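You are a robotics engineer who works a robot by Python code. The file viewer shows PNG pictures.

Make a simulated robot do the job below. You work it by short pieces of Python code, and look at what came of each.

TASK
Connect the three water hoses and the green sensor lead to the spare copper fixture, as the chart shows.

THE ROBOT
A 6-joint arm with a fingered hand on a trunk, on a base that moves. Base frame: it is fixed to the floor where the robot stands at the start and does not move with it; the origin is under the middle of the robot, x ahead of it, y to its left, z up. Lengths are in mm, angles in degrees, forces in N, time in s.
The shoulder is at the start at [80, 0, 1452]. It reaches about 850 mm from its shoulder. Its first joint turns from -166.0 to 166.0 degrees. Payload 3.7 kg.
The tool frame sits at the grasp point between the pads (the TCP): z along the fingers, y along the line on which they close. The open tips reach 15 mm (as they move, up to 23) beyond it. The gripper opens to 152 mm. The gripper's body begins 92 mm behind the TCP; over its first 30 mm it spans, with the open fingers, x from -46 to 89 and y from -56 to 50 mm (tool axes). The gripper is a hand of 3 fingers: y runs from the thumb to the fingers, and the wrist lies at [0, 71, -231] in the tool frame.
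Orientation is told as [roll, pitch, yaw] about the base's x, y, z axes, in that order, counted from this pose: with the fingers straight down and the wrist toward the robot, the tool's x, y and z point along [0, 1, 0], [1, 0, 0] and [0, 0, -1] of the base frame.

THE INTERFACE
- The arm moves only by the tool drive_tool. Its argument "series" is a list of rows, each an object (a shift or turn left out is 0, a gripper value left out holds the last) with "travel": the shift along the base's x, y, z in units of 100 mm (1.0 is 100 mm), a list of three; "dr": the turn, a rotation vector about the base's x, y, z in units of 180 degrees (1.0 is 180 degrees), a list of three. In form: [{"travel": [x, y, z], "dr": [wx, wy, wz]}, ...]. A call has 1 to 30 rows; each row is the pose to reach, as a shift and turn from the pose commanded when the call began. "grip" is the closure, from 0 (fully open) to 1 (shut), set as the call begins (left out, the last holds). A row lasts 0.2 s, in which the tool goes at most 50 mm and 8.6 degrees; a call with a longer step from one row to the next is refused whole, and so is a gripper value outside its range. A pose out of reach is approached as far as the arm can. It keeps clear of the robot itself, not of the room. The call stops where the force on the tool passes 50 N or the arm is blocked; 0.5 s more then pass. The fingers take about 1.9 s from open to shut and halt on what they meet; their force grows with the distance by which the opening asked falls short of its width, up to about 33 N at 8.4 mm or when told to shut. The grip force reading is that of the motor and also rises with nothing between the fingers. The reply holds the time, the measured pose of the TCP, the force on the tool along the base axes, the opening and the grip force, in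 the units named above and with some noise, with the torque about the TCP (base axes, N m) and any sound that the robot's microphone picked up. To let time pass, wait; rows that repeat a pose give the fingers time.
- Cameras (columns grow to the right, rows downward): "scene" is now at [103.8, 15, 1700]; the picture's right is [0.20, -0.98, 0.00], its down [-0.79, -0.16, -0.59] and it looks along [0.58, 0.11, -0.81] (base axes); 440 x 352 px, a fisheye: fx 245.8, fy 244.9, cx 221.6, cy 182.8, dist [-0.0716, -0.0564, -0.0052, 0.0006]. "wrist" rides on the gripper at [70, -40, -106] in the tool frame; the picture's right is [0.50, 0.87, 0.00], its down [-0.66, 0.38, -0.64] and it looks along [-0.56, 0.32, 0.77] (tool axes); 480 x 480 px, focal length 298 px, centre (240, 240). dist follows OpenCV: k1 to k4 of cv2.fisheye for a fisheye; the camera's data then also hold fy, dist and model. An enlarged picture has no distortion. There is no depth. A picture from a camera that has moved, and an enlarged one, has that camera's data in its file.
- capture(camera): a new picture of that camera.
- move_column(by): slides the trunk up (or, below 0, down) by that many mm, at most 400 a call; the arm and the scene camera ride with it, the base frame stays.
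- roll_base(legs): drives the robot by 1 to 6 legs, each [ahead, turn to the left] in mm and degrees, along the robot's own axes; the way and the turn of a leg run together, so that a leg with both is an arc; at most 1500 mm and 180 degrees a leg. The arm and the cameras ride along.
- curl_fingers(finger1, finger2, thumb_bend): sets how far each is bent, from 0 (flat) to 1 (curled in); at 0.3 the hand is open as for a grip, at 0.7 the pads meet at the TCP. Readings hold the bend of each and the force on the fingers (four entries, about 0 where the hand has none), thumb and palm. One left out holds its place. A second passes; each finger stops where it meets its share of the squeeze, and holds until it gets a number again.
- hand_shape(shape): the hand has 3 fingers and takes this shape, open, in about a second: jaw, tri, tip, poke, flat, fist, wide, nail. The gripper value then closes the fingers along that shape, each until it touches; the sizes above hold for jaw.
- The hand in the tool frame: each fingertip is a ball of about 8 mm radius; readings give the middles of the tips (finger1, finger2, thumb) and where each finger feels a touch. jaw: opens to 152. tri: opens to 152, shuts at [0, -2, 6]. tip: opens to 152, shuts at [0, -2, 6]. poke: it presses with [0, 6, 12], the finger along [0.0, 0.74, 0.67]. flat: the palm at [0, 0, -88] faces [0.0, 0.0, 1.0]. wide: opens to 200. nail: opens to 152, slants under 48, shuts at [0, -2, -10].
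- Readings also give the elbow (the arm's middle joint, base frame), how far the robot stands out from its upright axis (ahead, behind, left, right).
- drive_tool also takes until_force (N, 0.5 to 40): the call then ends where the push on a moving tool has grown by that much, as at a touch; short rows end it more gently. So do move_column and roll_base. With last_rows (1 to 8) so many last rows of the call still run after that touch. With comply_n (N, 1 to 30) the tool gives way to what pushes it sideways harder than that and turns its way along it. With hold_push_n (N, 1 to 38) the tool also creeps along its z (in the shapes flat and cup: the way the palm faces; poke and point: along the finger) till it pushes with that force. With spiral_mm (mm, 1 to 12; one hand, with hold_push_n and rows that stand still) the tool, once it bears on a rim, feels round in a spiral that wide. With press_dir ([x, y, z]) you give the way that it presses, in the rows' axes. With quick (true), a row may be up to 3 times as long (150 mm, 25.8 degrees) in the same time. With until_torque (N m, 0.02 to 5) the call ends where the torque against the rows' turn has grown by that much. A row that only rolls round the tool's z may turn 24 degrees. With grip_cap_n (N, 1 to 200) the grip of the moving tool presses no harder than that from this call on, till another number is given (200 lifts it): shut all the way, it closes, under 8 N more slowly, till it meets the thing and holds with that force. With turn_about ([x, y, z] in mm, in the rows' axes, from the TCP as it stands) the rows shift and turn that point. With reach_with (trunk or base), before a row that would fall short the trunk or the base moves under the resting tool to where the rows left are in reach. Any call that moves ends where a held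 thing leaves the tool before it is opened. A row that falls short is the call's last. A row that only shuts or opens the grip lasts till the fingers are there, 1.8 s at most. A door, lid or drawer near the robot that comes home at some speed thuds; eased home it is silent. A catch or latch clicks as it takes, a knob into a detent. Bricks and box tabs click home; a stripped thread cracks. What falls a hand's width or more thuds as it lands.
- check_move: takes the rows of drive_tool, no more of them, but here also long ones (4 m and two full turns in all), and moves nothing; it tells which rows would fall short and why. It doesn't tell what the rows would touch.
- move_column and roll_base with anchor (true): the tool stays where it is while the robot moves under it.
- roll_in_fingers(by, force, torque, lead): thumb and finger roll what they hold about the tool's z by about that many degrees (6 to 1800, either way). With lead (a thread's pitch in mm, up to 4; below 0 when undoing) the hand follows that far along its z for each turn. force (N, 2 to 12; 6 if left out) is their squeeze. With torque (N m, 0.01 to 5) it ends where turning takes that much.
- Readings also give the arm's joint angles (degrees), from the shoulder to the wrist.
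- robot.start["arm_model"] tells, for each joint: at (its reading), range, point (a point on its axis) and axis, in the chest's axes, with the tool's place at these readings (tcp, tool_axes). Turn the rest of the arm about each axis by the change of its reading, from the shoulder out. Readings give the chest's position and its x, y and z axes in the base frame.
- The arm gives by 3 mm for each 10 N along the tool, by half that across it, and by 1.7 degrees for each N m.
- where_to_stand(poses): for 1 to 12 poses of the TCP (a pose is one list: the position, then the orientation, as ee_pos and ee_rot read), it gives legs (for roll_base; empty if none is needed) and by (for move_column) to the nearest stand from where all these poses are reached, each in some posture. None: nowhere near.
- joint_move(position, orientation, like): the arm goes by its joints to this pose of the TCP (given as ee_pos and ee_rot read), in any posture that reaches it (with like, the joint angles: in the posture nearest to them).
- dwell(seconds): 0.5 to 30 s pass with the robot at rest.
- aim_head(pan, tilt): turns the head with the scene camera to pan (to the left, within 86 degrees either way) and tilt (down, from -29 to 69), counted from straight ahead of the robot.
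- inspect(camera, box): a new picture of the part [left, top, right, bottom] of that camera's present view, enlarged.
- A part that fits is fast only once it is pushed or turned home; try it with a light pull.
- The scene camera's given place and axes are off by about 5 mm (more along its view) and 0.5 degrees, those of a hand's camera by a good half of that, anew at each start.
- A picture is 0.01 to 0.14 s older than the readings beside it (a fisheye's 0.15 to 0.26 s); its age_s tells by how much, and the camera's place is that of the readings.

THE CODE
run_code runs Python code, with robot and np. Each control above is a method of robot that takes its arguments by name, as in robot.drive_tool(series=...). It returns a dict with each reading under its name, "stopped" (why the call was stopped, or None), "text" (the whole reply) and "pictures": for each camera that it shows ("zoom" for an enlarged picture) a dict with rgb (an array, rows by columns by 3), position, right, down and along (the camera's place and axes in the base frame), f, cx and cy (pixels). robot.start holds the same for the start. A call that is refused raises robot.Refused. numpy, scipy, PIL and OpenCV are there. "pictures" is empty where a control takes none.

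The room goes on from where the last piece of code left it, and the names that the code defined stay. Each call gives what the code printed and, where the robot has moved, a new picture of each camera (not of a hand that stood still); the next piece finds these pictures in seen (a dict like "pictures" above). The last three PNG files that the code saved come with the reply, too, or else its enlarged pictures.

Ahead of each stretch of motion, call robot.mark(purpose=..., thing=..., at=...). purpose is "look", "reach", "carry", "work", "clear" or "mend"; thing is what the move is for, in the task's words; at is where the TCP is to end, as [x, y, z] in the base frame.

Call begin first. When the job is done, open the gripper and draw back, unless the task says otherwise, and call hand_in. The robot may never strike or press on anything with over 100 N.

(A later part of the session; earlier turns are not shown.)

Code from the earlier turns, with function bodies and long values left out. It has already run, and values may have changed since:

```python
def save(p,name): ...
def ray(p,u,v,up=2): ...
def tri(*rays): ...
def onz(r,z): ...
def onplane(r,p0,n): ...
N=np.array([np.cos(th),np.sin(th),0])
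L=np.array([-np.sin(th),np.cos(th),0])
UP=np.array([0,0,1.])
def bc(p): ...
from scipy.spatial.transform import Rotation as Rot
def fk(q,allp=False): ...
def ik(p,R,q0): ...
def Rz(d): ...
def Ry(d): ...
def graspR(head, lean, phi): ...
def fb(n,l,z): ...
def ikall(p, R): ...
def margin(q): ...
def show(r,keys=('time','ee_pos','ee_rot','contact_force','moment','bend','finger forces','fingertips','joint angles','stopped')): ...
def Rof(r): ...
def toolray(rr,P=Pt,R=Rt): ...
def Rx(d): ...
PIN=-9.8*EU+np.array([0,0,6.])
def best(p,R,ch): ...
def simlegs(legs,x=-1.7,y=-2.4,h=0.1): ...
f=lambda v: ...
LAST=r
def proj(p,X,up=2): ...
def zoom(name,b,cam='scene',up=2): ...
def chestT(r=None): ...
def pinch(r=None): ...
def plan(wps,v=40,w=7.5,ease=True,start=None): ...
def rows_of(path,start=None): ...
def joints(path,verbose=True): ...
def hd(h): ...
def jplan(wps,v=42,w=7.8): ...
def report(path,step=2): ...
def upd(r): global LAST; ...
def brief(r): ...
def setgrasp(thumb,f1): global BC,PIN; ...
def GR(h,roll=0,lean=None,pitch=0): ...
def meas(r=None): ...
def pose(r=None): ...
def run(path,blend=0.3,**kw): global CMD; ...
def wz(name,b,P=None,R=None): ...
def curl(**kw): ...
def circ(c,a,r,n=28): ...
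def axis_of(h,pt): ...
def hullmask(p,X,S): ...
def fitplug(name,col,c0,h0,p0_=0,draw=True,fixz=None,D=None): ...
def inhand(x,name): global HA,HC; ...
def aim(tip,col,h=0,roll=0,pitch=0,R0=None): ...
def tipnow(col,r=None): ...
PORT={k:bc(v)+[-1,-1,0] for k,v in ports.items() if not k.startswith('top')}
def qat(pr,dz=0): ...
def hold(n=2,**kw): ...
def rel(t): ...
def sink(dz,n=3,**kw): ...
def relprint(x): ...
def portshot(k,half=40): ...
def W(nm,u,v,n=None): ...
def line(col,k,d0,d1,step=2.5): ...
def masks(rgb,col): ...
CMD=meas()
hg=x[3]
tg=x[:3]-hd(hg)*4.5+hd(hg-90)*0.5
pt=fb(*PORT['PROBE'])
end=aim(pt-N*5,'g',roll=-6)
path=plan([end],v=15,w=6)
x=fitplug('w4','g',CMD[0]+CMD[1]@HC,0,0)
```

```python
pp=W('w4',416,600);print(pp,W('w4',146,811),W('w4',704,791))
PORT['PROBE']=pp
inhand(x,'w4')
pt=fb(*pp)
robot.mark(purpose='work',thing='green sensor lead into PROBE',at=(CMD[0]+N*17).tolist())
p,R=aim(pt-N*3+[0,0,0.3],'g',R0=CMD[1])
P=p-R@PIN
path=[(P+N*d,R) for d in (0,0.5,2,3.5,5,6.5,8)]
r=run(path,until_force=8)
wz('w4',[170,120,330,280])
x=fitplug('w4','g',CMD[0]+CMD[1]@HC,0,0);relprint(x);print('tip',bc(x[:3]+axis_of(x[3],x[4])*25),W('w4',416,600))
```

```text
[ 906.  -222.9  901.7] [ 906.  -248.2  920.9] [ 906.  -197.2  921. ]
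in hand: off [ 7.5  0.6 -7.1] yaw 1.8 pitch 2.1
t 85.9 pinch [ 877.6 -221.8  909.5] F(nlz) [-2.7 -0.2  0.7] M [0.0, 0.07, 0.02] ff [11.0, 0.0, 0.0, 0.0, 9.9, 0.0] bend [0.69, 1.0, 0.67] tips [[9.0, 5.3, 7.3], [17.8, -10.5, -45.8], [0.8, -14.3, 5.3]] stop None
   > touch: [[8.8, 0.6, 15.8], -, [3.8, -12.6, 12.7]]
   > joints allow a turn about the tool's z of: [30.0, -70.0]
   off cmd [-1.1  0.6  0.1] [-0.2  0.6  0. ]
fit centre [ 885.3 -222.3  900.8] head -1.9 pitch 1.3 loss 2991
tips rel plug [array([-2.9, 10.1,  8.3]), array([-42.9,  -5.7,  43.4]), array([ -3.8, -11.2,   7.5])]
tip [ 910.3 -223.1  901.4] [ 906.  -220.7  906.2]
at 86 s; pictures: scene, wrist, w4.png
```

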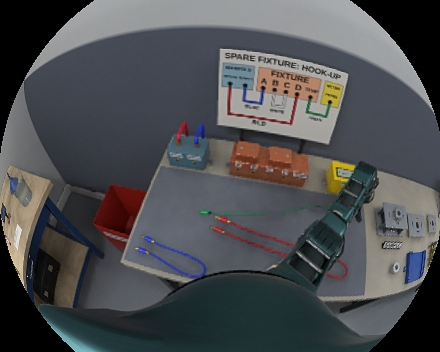

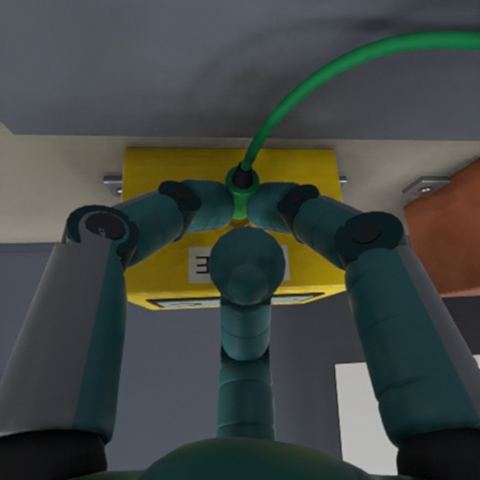

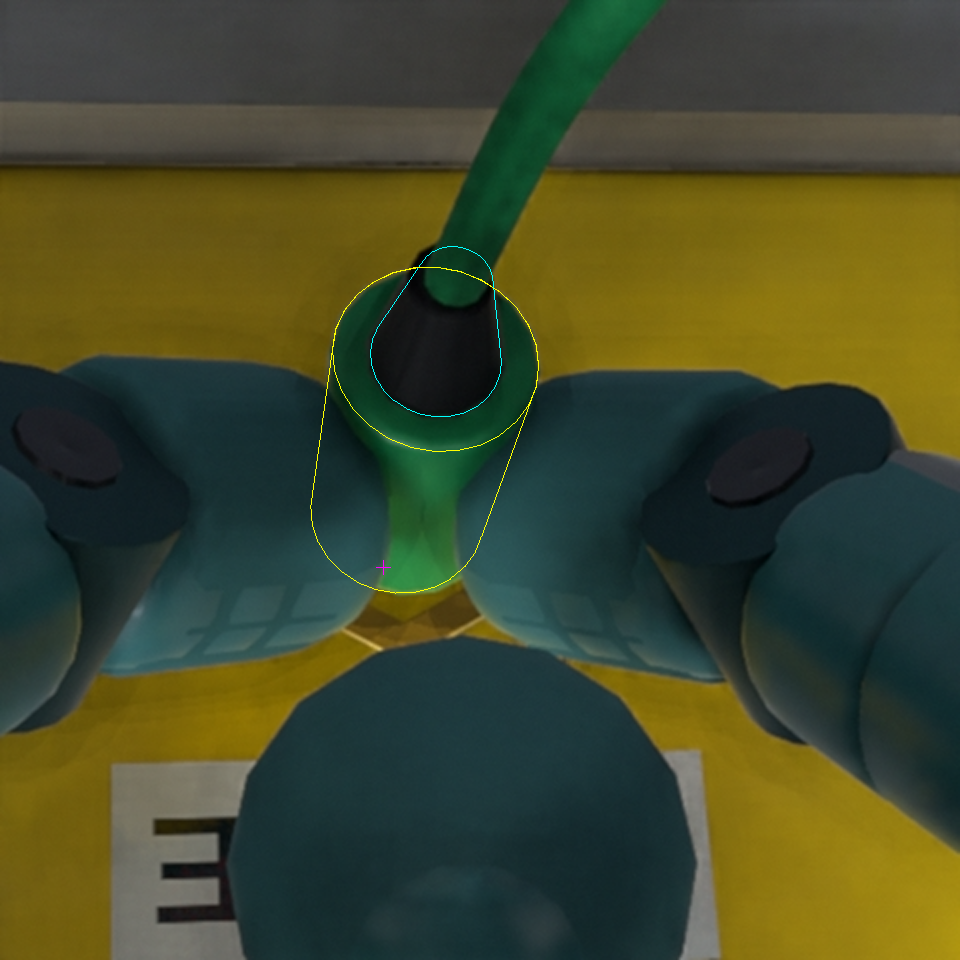

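```python
P,R=CMD
r=run([(P+N*d,R) for d in (2,4,6,8,9.5,11)],until_force=10)
wz('w4',[170,120,330,280])
x=fitplug('w4','g',x[:3]+N*7,0,0);relprint(x);print('tip',bc(x[:3]+axis_of(x[3],x[4])*25))
```

```text
t 87.6 pinch [ 887.3 -222.8  909.6] F(nlz) [-4.6 -0.4  1.9] M [0.01, 0.09, -0.02] ff [10.4, 0.0, 0.0, 0.0, 9.4, 0.1] bend [0.68, 1.0, 0.67] tips [[9.0, 5.3, 7.3], [17.8, -10.5, -45.8], [-0.6, -13.7, 4.4]] stop None
   > touch: [[10.0, 1.2, 14.3], -, [5.3, -12.2, 13.0]]
   > joints allow a turn about the tool's z of: [20.0, -70.0]
   off cmd [-2.1 -0.5  0.2] [-0.1  0.4  0. ]
fit centre [ 887.9 -222.3  901. ] head -2.9 pitch 2.7 loss 3711
tips rel plug [array([ 4.8, 10.2,  8.2]), array([-33.9,  -6.2,  43.4]), array([  5.2, -11.2,   9. ])]
tip [ 912.9 -223.5  902.1]
at 88 s; pictures: scene, wrist, w4.png
```

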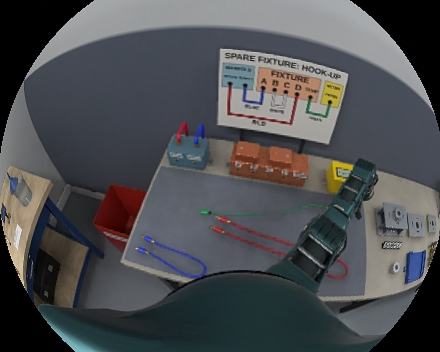

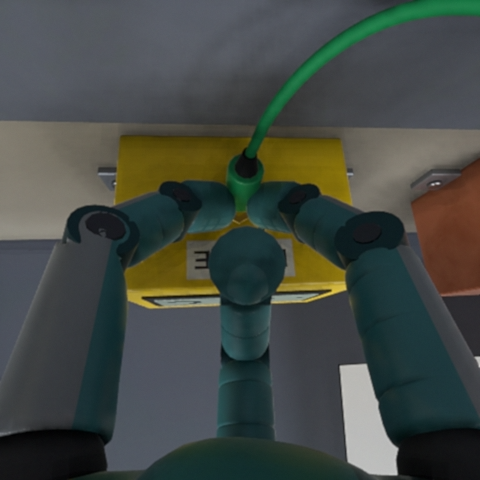

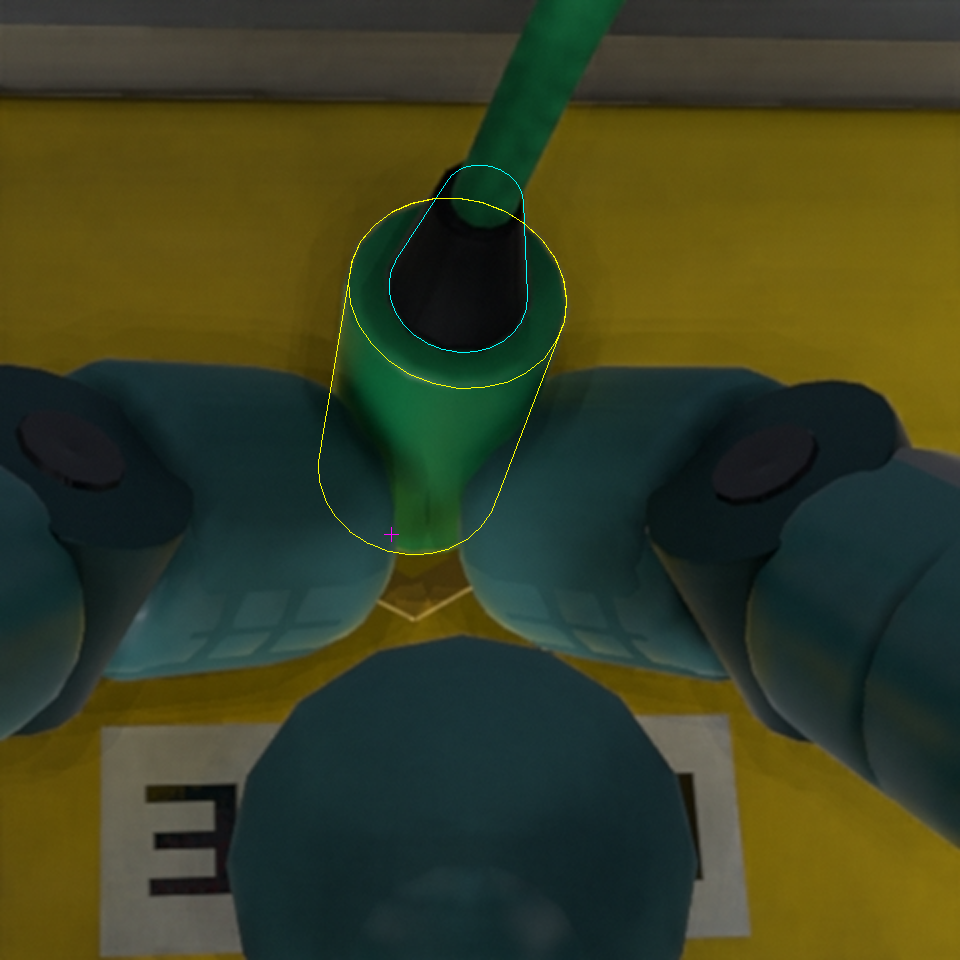

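```python
xb=x.copy()
P,R=CMD=meas()
r=curl(finger1=0.615,thumb_bend=0.6)
robot.mark(purpose='reach',thing='shoulder of the green plug',at=(P-N*27).tolist())
r=run(plan([(pinch()-N*12+[0,0,-1],R),(pinch()-N*26+[0,0,-7]+L*0.5,R)],v=12))
wz('w4',[170,120,330,280])
x=fitplug('w4','g',xb[:3],0,3);relprint(x);print('tip',bc(x[:3]+axis_of(x[3],x[4])*25))
```

```text
t 88.8 pinch [ 891.  -221.4  909.2] F(nlz) [-1.2  0.3  0.5] M [0.02, 0.02, -0.01] ff [0.0, 0.1, 0.0, 0.0, 0.1, 0.1] bend [0.61, 1.0, 0.61] tips [[22.3, 12.3, 5.3], [17.8, -10.5, -45.8], [0.1, -22.1, 1.6]] stop None
t 89.9 pinch [ 864.9 -221.5  901.6] F(nlz) [ 0.3  0.6 -0.5] M [-0.01, 0.0, -0.03] ff [0.0, 0.0, 0.1, 0.0, 0.0, 0.1] bend [0.61, 1.0, 0.61] tips [[22.3, 12.3, 5.3], [17.8, -10.5, -45.8], [0.1, -22.1, 1.6]] stop None
   > joints allow a turn about the tool's z of: [40.0, -70.0]
   off cmd [ 3.6  0.8 -1. ] [ 0.1 -0.2  0. ]
fit centre [ 884.3 -222.7  902.3] head -1.4 pitch 0.4 loss 3057
tips rel plug [array([-27.3,  22.3,  -2.5]), array([-58.6,  -5. ,  35.1]), array([-23.2, -18.5,  -0.1])]
tip [ 909.3 -223.3  902.5]
at 90 s; pictures: scene, wrist, w4.png
```

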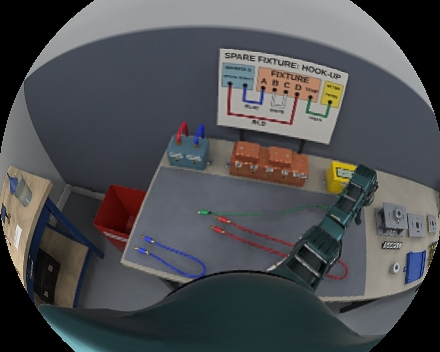

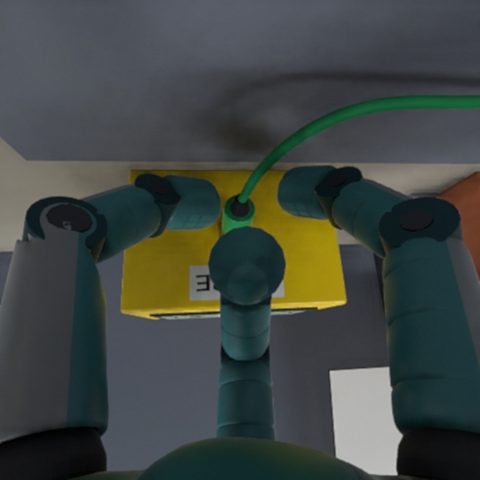

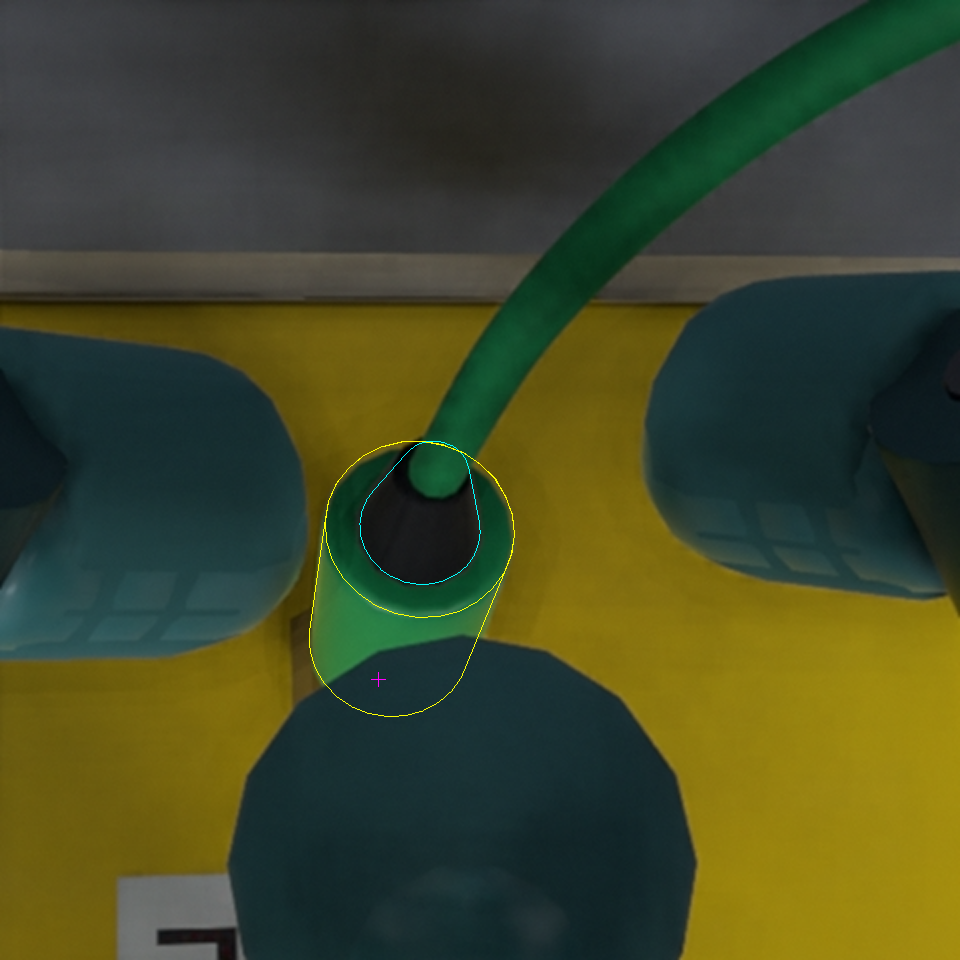

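```python
P,R=CMD
r=run([(P-N*2.5-UP*0.5,R)])
r=curl(finger1=0.69,thumb_bend=0.65)
wz('w4',[170,120,330,280])
x=fitplug('w4','g',x[:3],0,1);relprint(x);print('tip',bc(x[:3]+axis_of(x[3],x[4])*25))
```

```text
t 90.4 pinch [ 861.1 -221.7  901.6] F(nlz) [-0.   1.   1.1] M [-0.01, -0.01, -0.01] ff [0.0, 0.1, 0.1, 0.0, 0.0, 0.0] bend [0.61, 1.0, 0.61] tips [[22.3, 12.3, 5.3], [17.8, -10.5, -45.8], [0.1, -22.1, 1.6]] stop None
   > joints allow a turn about the tool's z of: [50.0, -70.0]
   off cmd [ 1.2  0.3 -0.2] [ 0.  -0.1  0. ]
t 91.2 pinch [ 861.4 -221.8  901.1] F(nlz) [0.2 0.1 0.2] M [-0.02, -0.01, -0.01] ff [0.3, 0.0, 0.0, 0.0, 0.1, 0.0] bend [0.69, 1.0, 0.66] tips [[8.4, 4.9, 5.7], [17.8, -10.5, -45.8], [0.0, -11.6, 1.3]] stop None
fit centre [ 888.1 -222.5  901.7] head -3.5 pitch 2.9 loss 1275
tips rel plug [array([-24.8,   8.5,   1.2]), array([-62.7,  -7.6,  35.1]), array([-25.2, -10.4,   3.5])]
tip [ 913.  -224.1  903. ]
at 91 s; pictures: scene, wrist, w4.png
```

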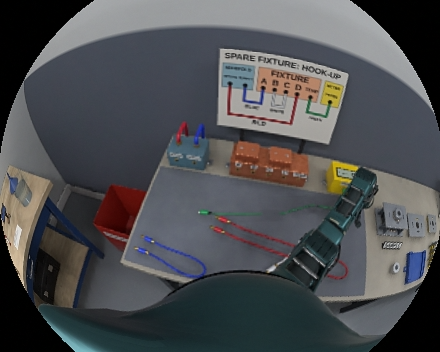

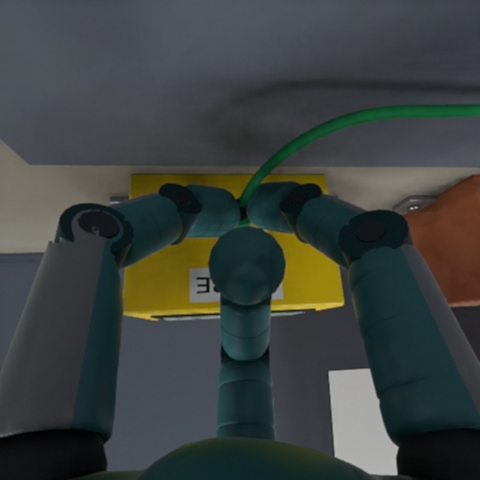

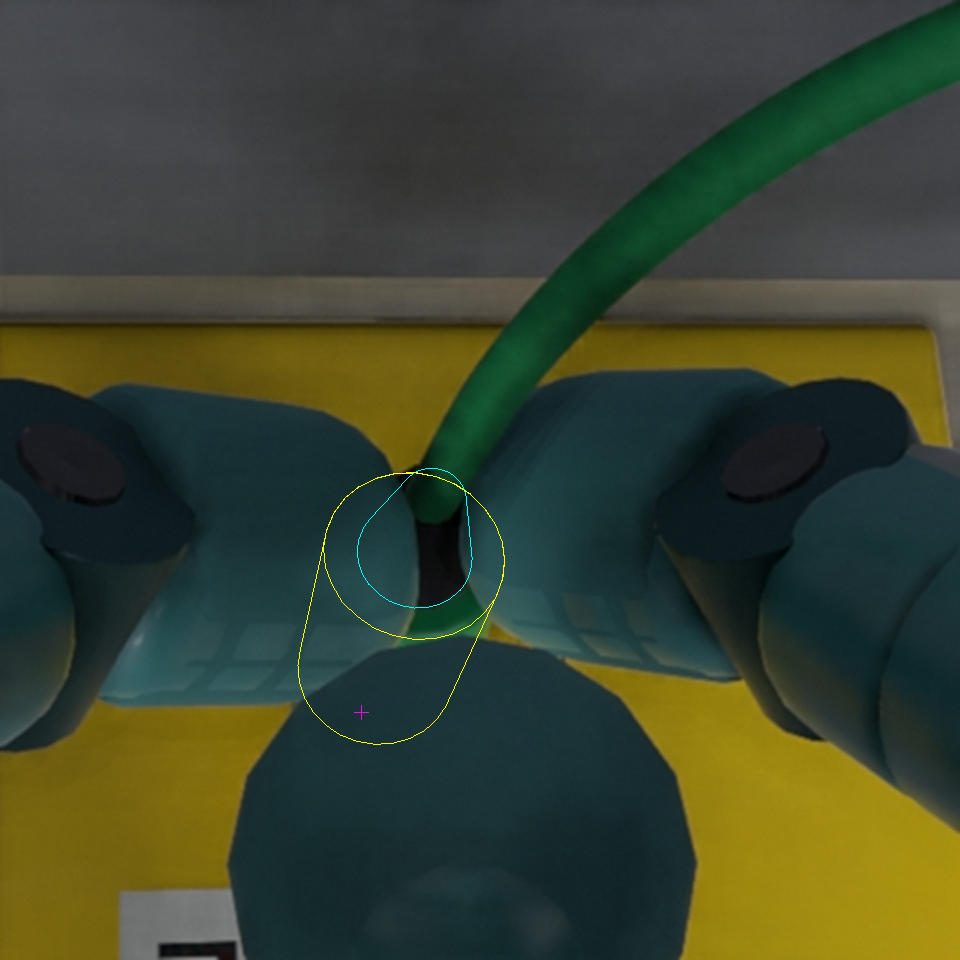

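```python
robot.mark(purpose='work',thing='green sensor lead into PROBE',at=(CMD[0]+N*14).tolist())
P,R=CMD
r=run([(P+N*d-UP*min(d,4)*0.2,R) for d in (3,6,8,10,12,14,16,18)],until_force=12)
wz('w4',[170,120,330,280])
x=fitplug('w4','g',fb(892,-222.5,902),0,0);relprint(x);print('tip',bc(x[:3]+axis_of(x[3],x[4])*25))
```

```text
t 93.6 pinch [ 879.5 -222.5  907.8] F(nlz) [0.9 1.7 1.8] M [0.01, 0.01, 0.0] ff [1.6, 0.0, 0.1, 0.0, 0.0, 0.0] bend [0.69, 1.0, 0.62] tips [[9.9, 4.9, 6.7], [17.8, -10.5, -45.8], [0.1, -17.7, -0.9]] stop stopped in row 8: the force on the tool changed by as much as was asked; the commanded pose now lies on the row's line, as far along as the tool got
   > touch: [[8.8, -0.6, 9.6], -, -]
   > joints allow a turn about the tool's z of: [30.0, -70.0]
   > stopped in row 8: the force on the tool changed by as much as was asked; the commanded pose now lies on the row's line, as far along as the tool got
   off cmd [ 1.2 -0.5  7. ] [-0.1 -0.8  0.1]
fit centre [ 887.3 -223.6  901.1] head 0.0 pitch 3.6 loss 3601
tips rel plug [array([-4.4, 11.2,  6.4]), array([-42.5,  -3.1,  41.3]), array([ -8.6, -13.8,  10.1])]
tip [ 912.3 -223.6  902.7]
at 94 s; pictures: scene, wrist, w4.png
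```

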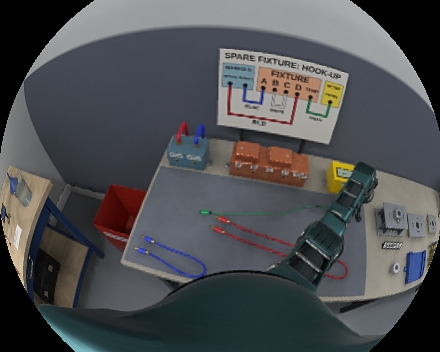

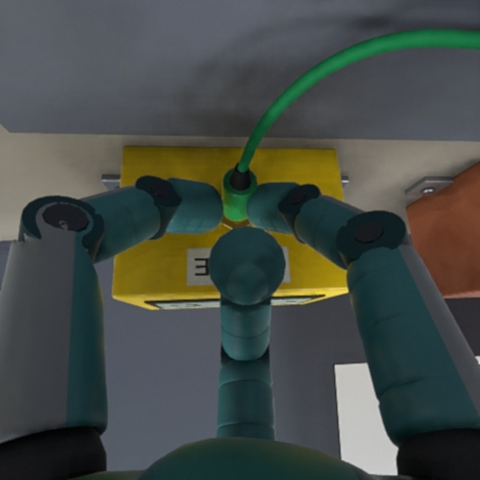

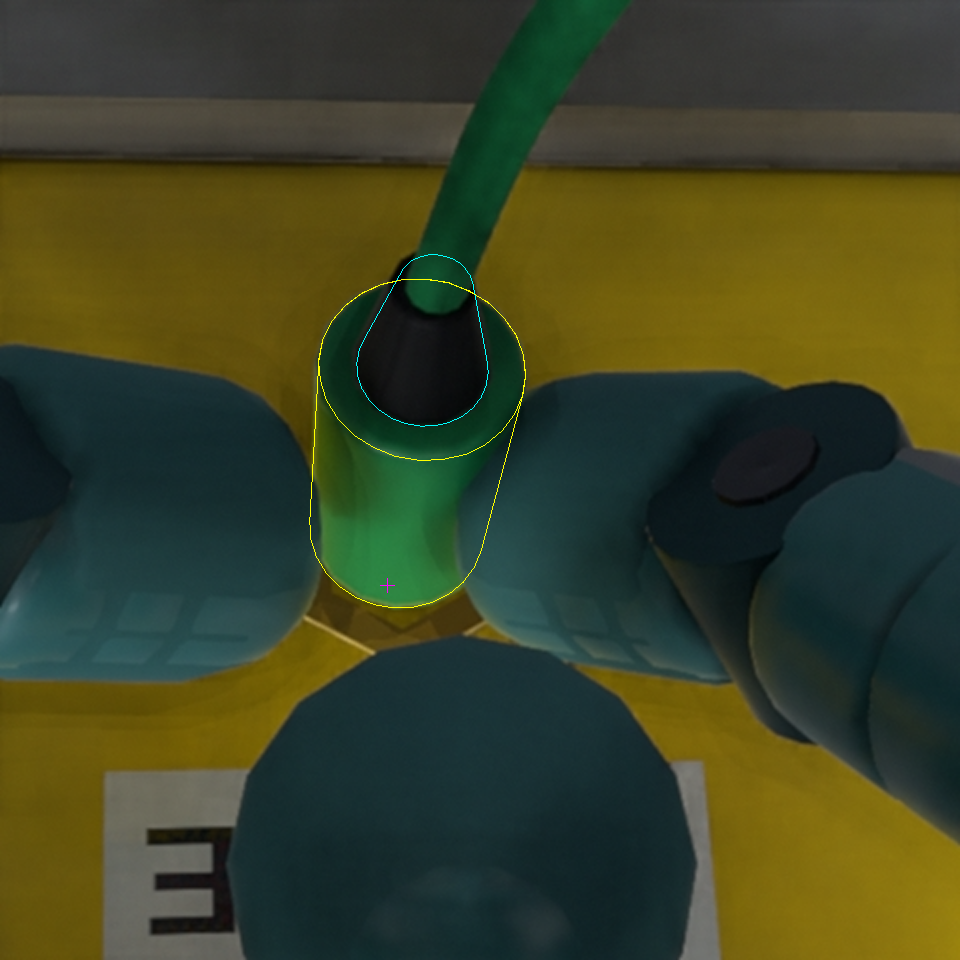

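```python
P,R=CMD=meas()
wz('w4',[170,120,330,280])
print('port',(W('w4',105,772)+W('w4',704,761))/2-[0,0,19.1], W('w4',105,772)-W('w4',704,761))
robot.mark(purpose='mend',thing='shoulder of the green plug',at=(P-N*17).tolist())
r=curl(finger1=0.63,thumb_bend=0.61)
r=run(plan([(pinch()-N*10+[0,0,-1],R),(pinch()-N*17.5+[0,0,-8.5],R)],v=10))
wz('w4',[170,120,330,280])
x=fitplug('w4','g',fb(887,-223,902),0,3);relprint(x);print('tip',bc(x[:3]+axis_of(x[3],x[4])*25))
```

```text
port [ 906.  -222.8  902.3] [  0.  -51.1   0.1]
t 94.6 pinch [ 879.5 -222.4  906.1] F(nlz) [-0.2  0.2  0.9] M [0.0, -0.01, -0.01] ff [0.0, 0.0, 0.0, 0.0, 0.0, 0.0] bend [0.63, 1.0, 0.62] tips [[19.0, 10.5, 5.9], [17.8, -10.5, -45.8], [-0.2, -19.2, 0.5]] stop None
t 95.7 pinch [ 860.8 -223.2  897. ] F(nlz) [-0.7  0.1 -0.8] M [-0.04, -0.01, -0.01] ff [0.0, 0.0, 0.0, 0.0, 0.1, 0.0] bend [0.63, 1.0, 0.62] tips [[19.0, 10.5, 5.9], [17.8, -10.5, -45.8], [-0.2, -19.2, 0.5]] stop None
   > joints allow a turn about the tool's z of: [50.0, -70.0]
   off cmd [-1.2 -0.7 -2.4] [0.  0.1 0. ]
fit centre [ 885.7 -222.5  902.8] head -1.5 pitch 1.4 loss 2482
tips rel plug [array([-27.2,  18.3,  -6.4]), array([-60.5,  -6. ,  30.4]), array([-24.7, -17.1,  -2.3])]
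tip [ 910.7 -223.2  903.5]
at 96 s; pictures: scene, wrist, w4.png
```

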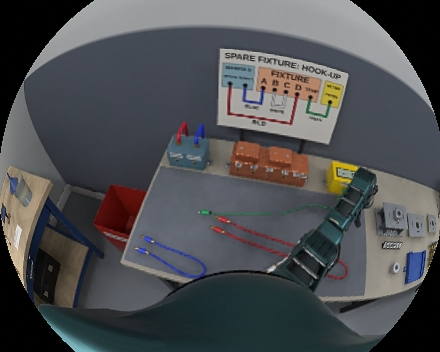

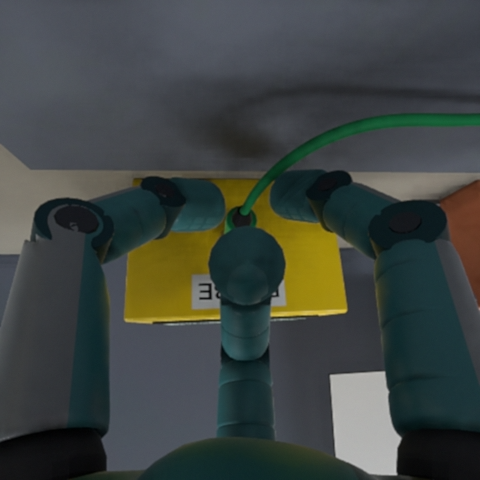

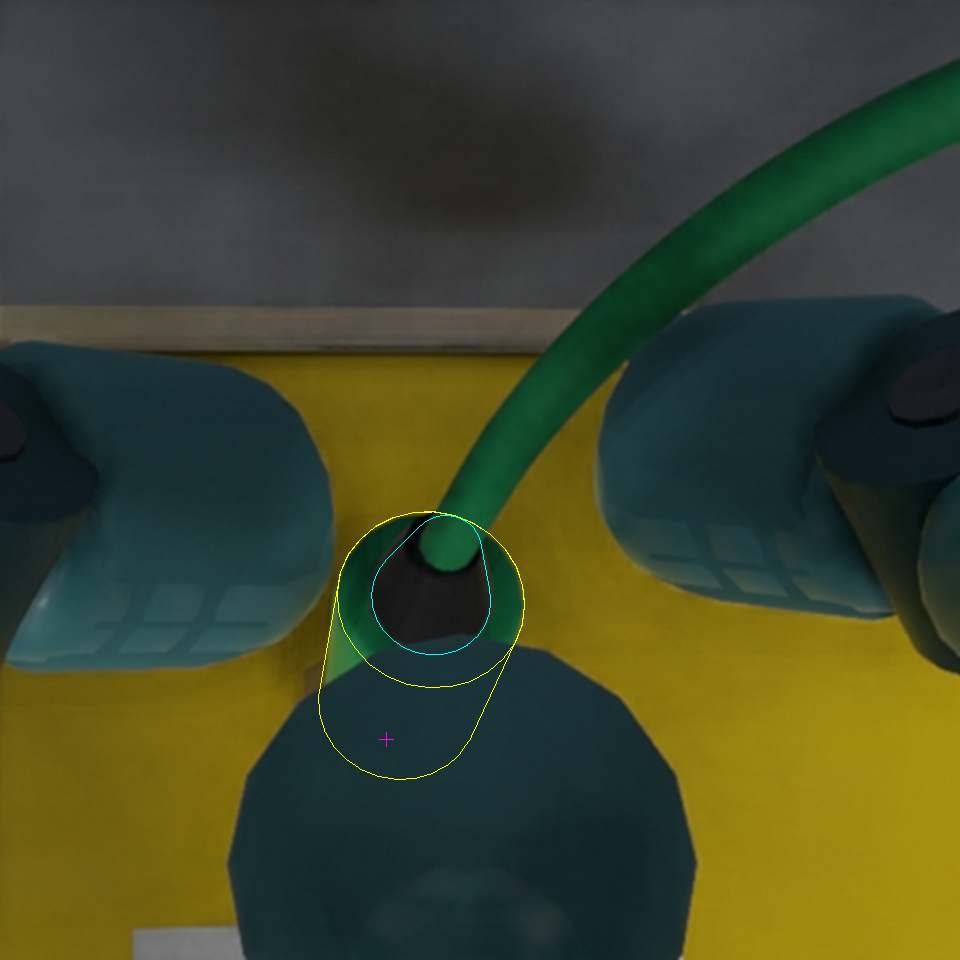

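```python
P,R=CMD
r=run([(P+N*1.5+UP*1.2,R)])
r=curl(finger1=0.73,thumb_bend=0.69)
wz('w3',[170,120,330,280])
robot.mark(purpose='work',thing='green sensor lead into PROBE',at=(CMD[0]+N*10).tolist())
P,R=CMD
r=run([(P+N*d,R) for d in (2.5,5,7,7,7)])
wz('w4',[170,120,330,280]);
```

```text
t 96.2 pinch [ 863.6 -223.1  898.7] F(nlz) [ 0.2 -0.3  0.5] M [-0.01, -0.01, -0.02] ff [0.0, 0.0, 0.1, 0.1, 0.1, 0.0] bend [0.63, 1.0, 0.62] tips [[19.0, 10.5, 5.9], [17.8, -10.5, -45.8], [-0.2, -19.2, 0.5]] stop None
   > joints allow a turn about the tool's z of: [40.0, -70.0]
   off cmd [ 0.5 -0.4 -1.1] [-0. -0. -0.]
t 97.1 pinch [ 861.6 -224.5  898.8] F(nlz) [-1.2 -0.3  0.2] M [-0.01, 0.04, -0.08] ff [9.9, 0.0, 0.0, 0.0, 12.3, 0.1] bend [0.68, 1.0, 0.69] tips [[10.9, 5.3, 7.1], [17.8, -10.5, -45.8], [-0.7, -8.0, 3.5]] stop None
   > touch: [[7.0, 2.4, 6.8], -, [-1.1, -3.8, 9.2]]
t 98.2 pinch [ 863.  -225.6  898.2] F(nlz) [-12.1  -2.    0.1] M [-0.04, 0.11, -0.07] ff [10.1, 0.1, 0.0, 0.1, 14.9, 0.0] bend [0.67, 1.0, 0.69] tips [[10.9, 5.3, 7.1], [17.8, -10.5, -45.8], [0.1, -7.1, 2.3]] stop None
   > touch: [[6.6, 1.8, 8.6], -, [-1.7, -4.2, 8.8]]
   > joints allow a turn about the tool's z of: [40.0, -70.0]
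   off cmd [-7.2 -2.8 -1.4] [ 0.1  0.6 -0.4]
at 98 s; pictures: scene, wrist, w3.png, w4.png
```

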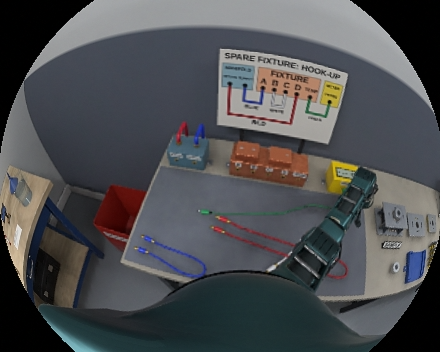

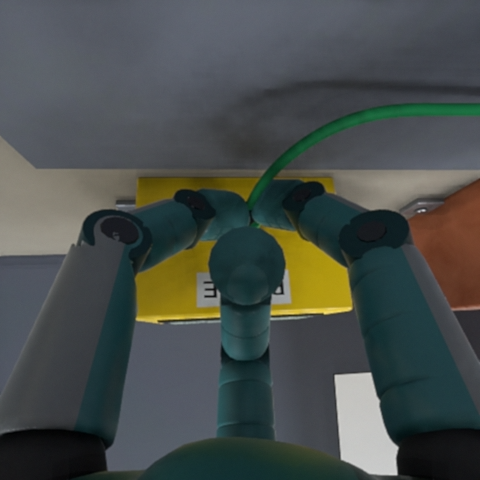

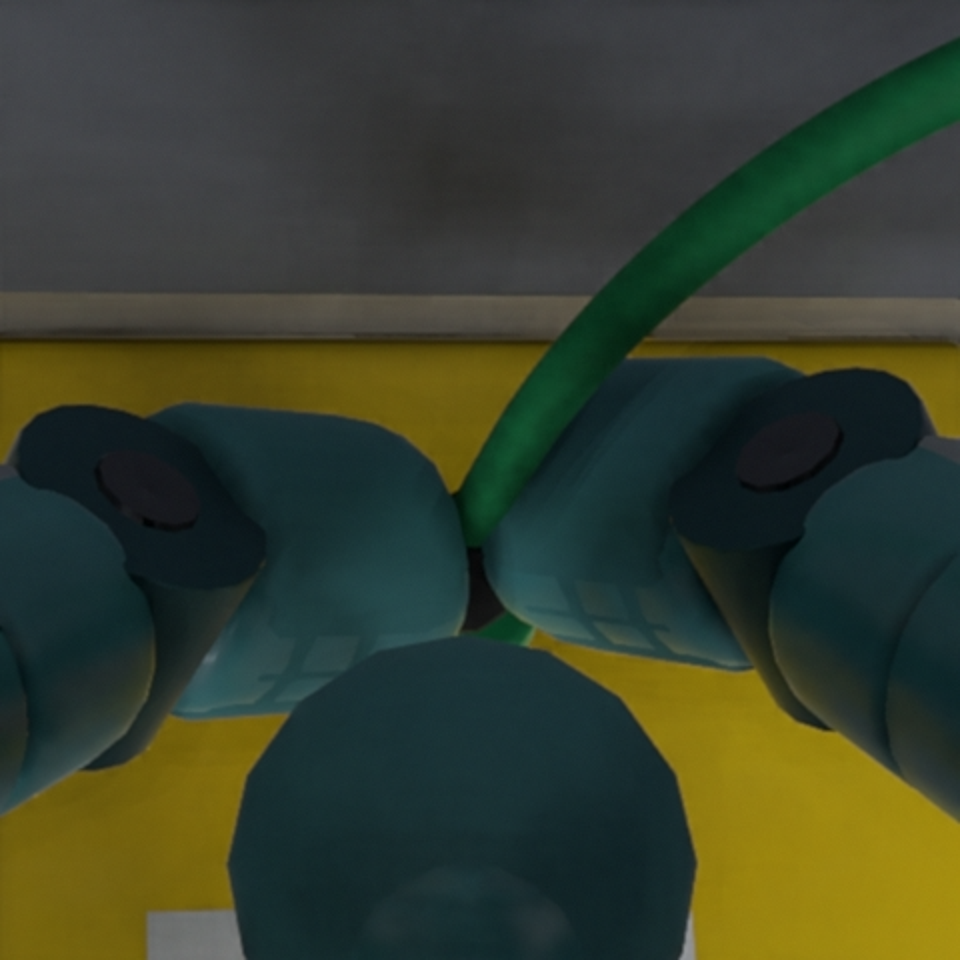

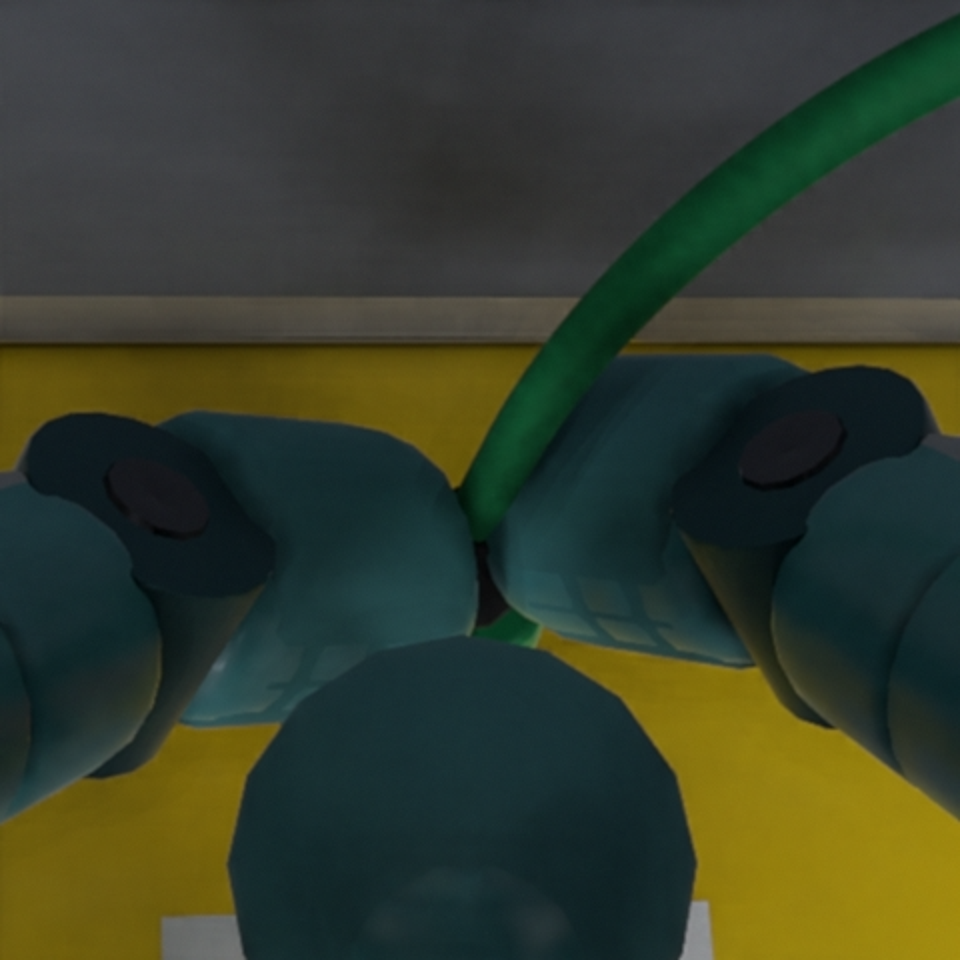

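```python
def run(path,blend=0.3,**kw):
    global CMD
    r=upd(robot.drive_tool(series=rows_of(path),**kw))
    Pm,Rm=meas(r);Pc,Rc=path[-1]
    F=np.linalg.norm(r.get('mean force',r['contact_force']))
    if r['stopped'] or kw.get('hold_push_n') or kw.get('comply_n'): CMD=(Pm,Rm)
    elif F>2: CMD=(Pc,Rc)
    elif np.linalg.norm(Pm-Pc)>6: CMD=(Pm,Rm)
    else: CMD=(Pc+(Pm-Pc)*blend,Rot.from_rotvec(Rot.from_matrix(Rm@Rc.T).as_rotvec()*blend).as_matrix()@Rc)
    brief(r);print('   off cmd',bc(Pm-Pc),np.degrees(Rot.from_matrix(Rm@Rc.T).as_rotvec()).round(1));return r
CMD=(P+N*7,R)
P,R=CMD
r=run([(P+N*d-L*1.5,R) for d in (2,4,5.5,5.5,5.5)])
wz('w4',[170,120,330,280],*meas());
```

```text
t 99.7 pinch [ 865.1 -226.8  897.7] F(nlz) [-17.   -1.5   1.7] M [-0.05, 0.13, -0.07] ff [11.7, 0.0, 0.0, 0.0, 14.7, 0.0] bend [0.67, 1.0, 0.68] tips [[10.9, 5.3, 7.1], [17.8, -10.5, -45.8], [0.2, -7.0, 0.3]] stop None
   > touch: [[7.5, 1.3, 7.1], -, [-1.5, -4.4, 8.5]]
   > joints allow a turn about the tool's z of: [30.0, -70.0]
   off cmd [-10.6  -2.4  -1.9] [-0.1  1.  -0.3]
at 100 s; pictures: scene, wrist, w4.png
```

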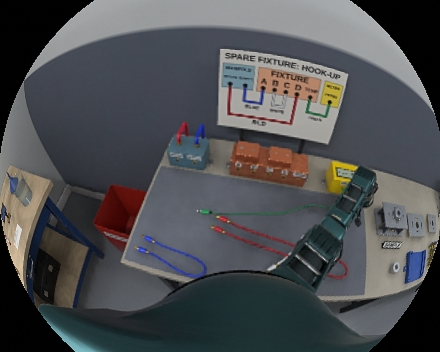

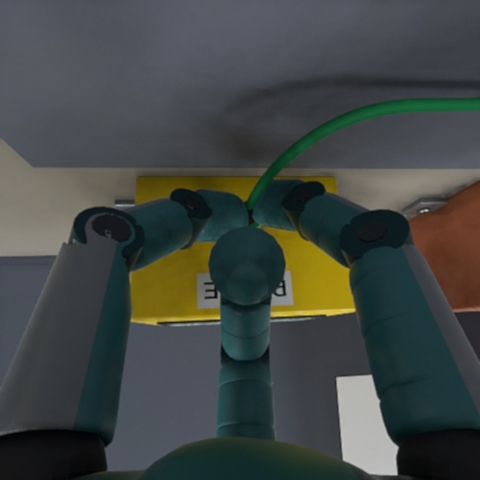

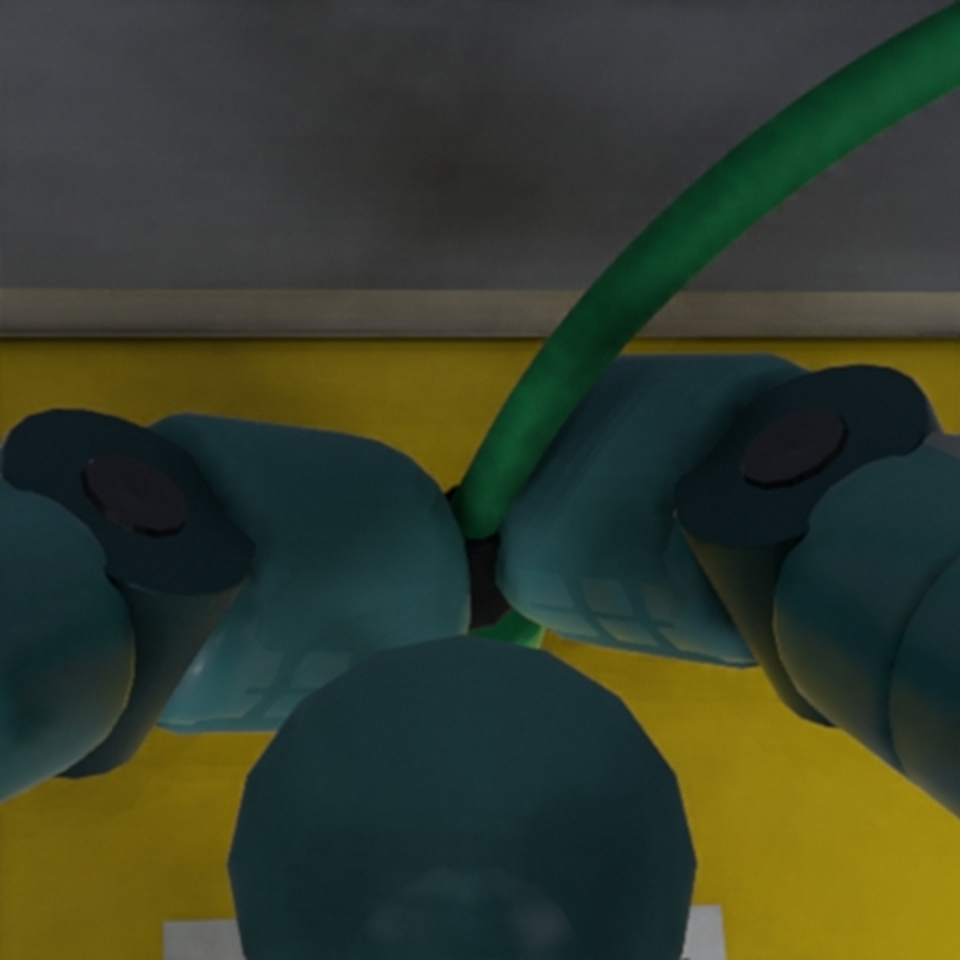

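```python
pp=(W('w4',164,921)+W('w4',721,906))/2-[0,0,19.1];print('port',pp,W('w4',164,921)-W('w4',721,906))
for n in (860,863,866): print(n,W('w4',479,510,n),'base low edge',W('w4',482,627,n+10))
print([bc(meas()[0]+meas()[1]@np.array(t)) for t in LAST['fingertips']],[bc(meas()[0]+meas()[1]@np.array(t)) for t in LAST['touch'] if t is not None])
print(LAST['text'])
```

```text
port [ 906.  -223.   901.9] [  0. -51.  -0.]
860 [ 860.  -224.2  901.3] base low edge [ 870.  -223.1  906.4]
863 [ 863.  -223.8  900. ] base low edge [ 873.  -222.7  905.3]
866 [ 866.  -223.4  898.7] base low edge [ 876.  -222.3  904.2]
[array([ 867.6, -215.8,  896.7]), array([ 828.2, -230.8,  933. ]), array([ 867.9, -232.1,  903.4])] [array([ 868.8, -220.9,  897. ]), array([ 874.5, -229.9,  898.1])]
time: 99.7
ee_pos: [896.8, -65.2, 905.9]
ee_rot: [-28.3, -18.0, 78.9]
contact_force: [-15.6, -3.7, 0.1]
mean force: [-16.44, -4.5, 1.72]
moment: [-0.05, 0.13, -0.07]
gripper_width: 3.6
grasp_force: 13.3
shape: fingers
bend: [0.67, 1.0, 0.68]
finger forces: [11.7, 0.0, 0.0, 0.0, 14.7, 0.0]
fingertips: [[10.9, 5.3, 7.1], [17.8, -10.5, -45.8], [0.2, -7.0, 0.3]]
touch: [[7.5, 1.3, 7.1], -, [-1.5, -4.4, 8.5]]
joint angles: [35.6, 45.2, 0.0, 53.2, -18.9, -71.5, -87.6]
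elbow: [552.0, 70.8, 1118.9]
joints allow a turn about the tool's z of: [30.0, -70.0]
trunk travel left (down, up): [-692.0, 148.0]
robot x, y, heading: [232.8, 169.3, 11.1]
stands out: [627.0, 268.0, 304.0, 415.0]
chest position: [229.1, 165.6, 1331.9]
chest axes: [[0.9817, 0.1906, 0.003], [-0.1906, 0.9817, 0.0003], [-0.0029, -0.0009, 1.0]]
head pan, tilt: [11.3, 54.0]
at 100 s; pictures: none, as the robot has not moved
```

```python
P,R=CMD
r=run([(P+UP*u+N*d,R) for u,d in ((1.5,0.5),(3,1),(4.5,1.5),(4.5,2),(4.5,2),(4.5,2))])
wz('w4',[170,120,330,280],*meas());
```

```text
t 101.0 pinch [ 868.6 -226.8  901.6] F(nlz) [-13.7  -3.5  -1.8] M [-0.03, 0.12, -0.14] ff [11.7, 0.1, 0.1, 0.0, 17.4, 0.1] bend [0.67, 1.0, 0.69] tips [[11.6, 6.4, 8.1], [17.8, -10.5, -45.8], [0.1, -6.9, 0.2]] stop None
   > touch: [[8.0, 3.2, 6.0], -, [-2.1, -3.5, 8.4]]
   > joints allow a turn about the tool's z of: [30.0, -70.0]
   > heard: snap
   off cmd [-9.  -2.5 -2.5] [ 0.1  0.9 -0.5]
at 101 s; pictures: scene, wrist, w4.png
```

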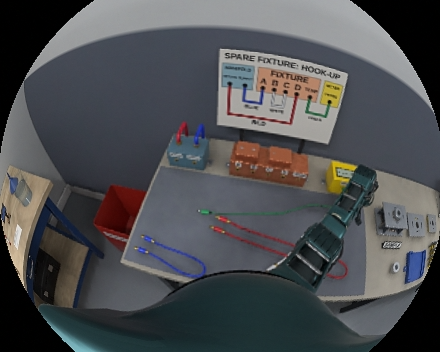

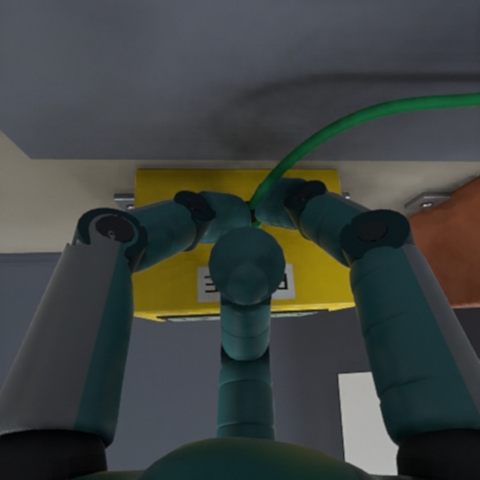

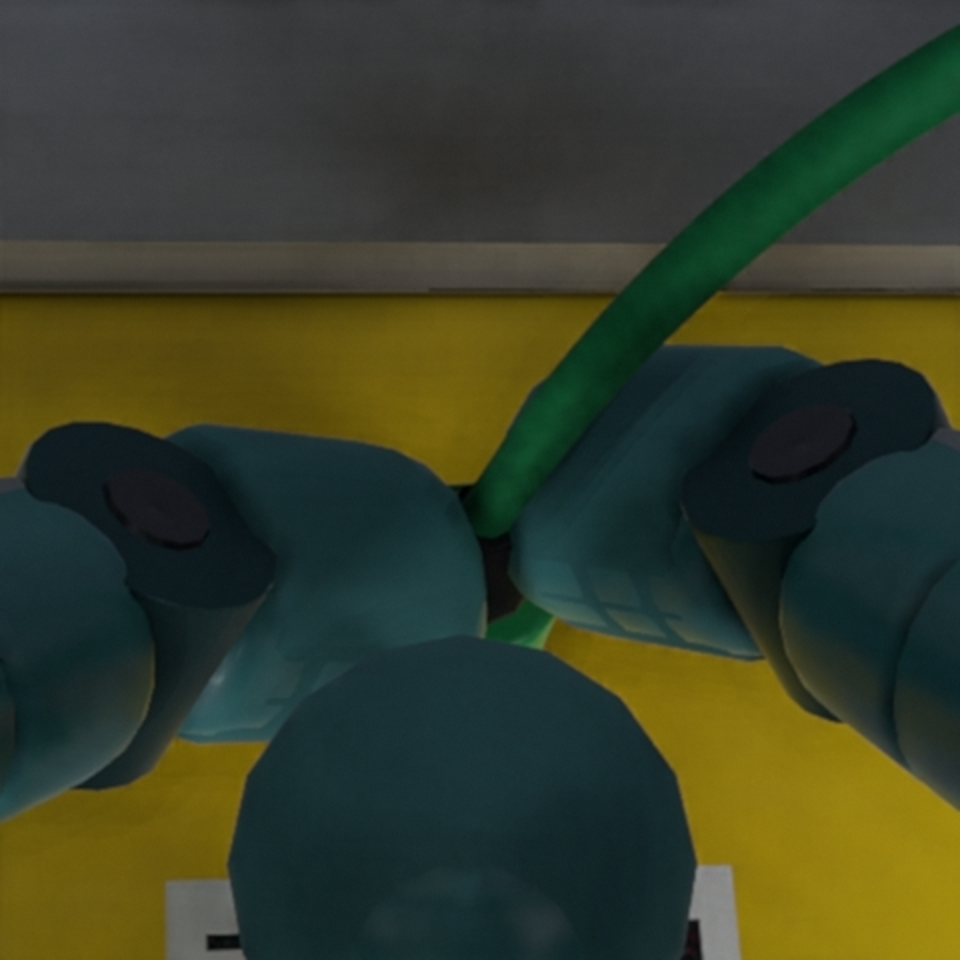

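```python
P,R=CMD;Pm,_=meas()
print(bc(Pm-P))
robot.mark(purpose='work',thing='light pull on the green plug in PROBE',at=(Pm-N*4).tolist())
B=Pm-L*1.5-UP*0.8
r=run([(P+(B-P)*0.5,R),(B,R),(B-N*3,R),(B-N*6,R),(B-N*6,R),(B-N*6,R)])
wz('w4',[170,120,330,280],*meas());
```

```text
[-9.  -2.5 -2.5]
t 102.5 pinch [ 865.1 -226.9  900.1] F(nlz) [ 6.   0.6 -0.4] M [0.03, 0.0, -0.05] ff [11.3, 0.0, 0.0, 0.1, 14.4, 0.0] bend [0.67, 1.0, 0.69] tips [[11.6, 6.4, 8.1], [17.8, -10.5, -45.8], [-0.7, -4.4, -0.3]] stop None
   > touch: [[8.3, 3.5, 6.6], -, [4.5, -2.0, 8.2]]
   > joints allow a turn about the tool's z of: [40.0, -70.0]
   off cmd [ 2.3  1.4 -0.6] [ 0.2 -0.1 -0. ]
at 103 s; pictures: scene, wrist, w4.png
```

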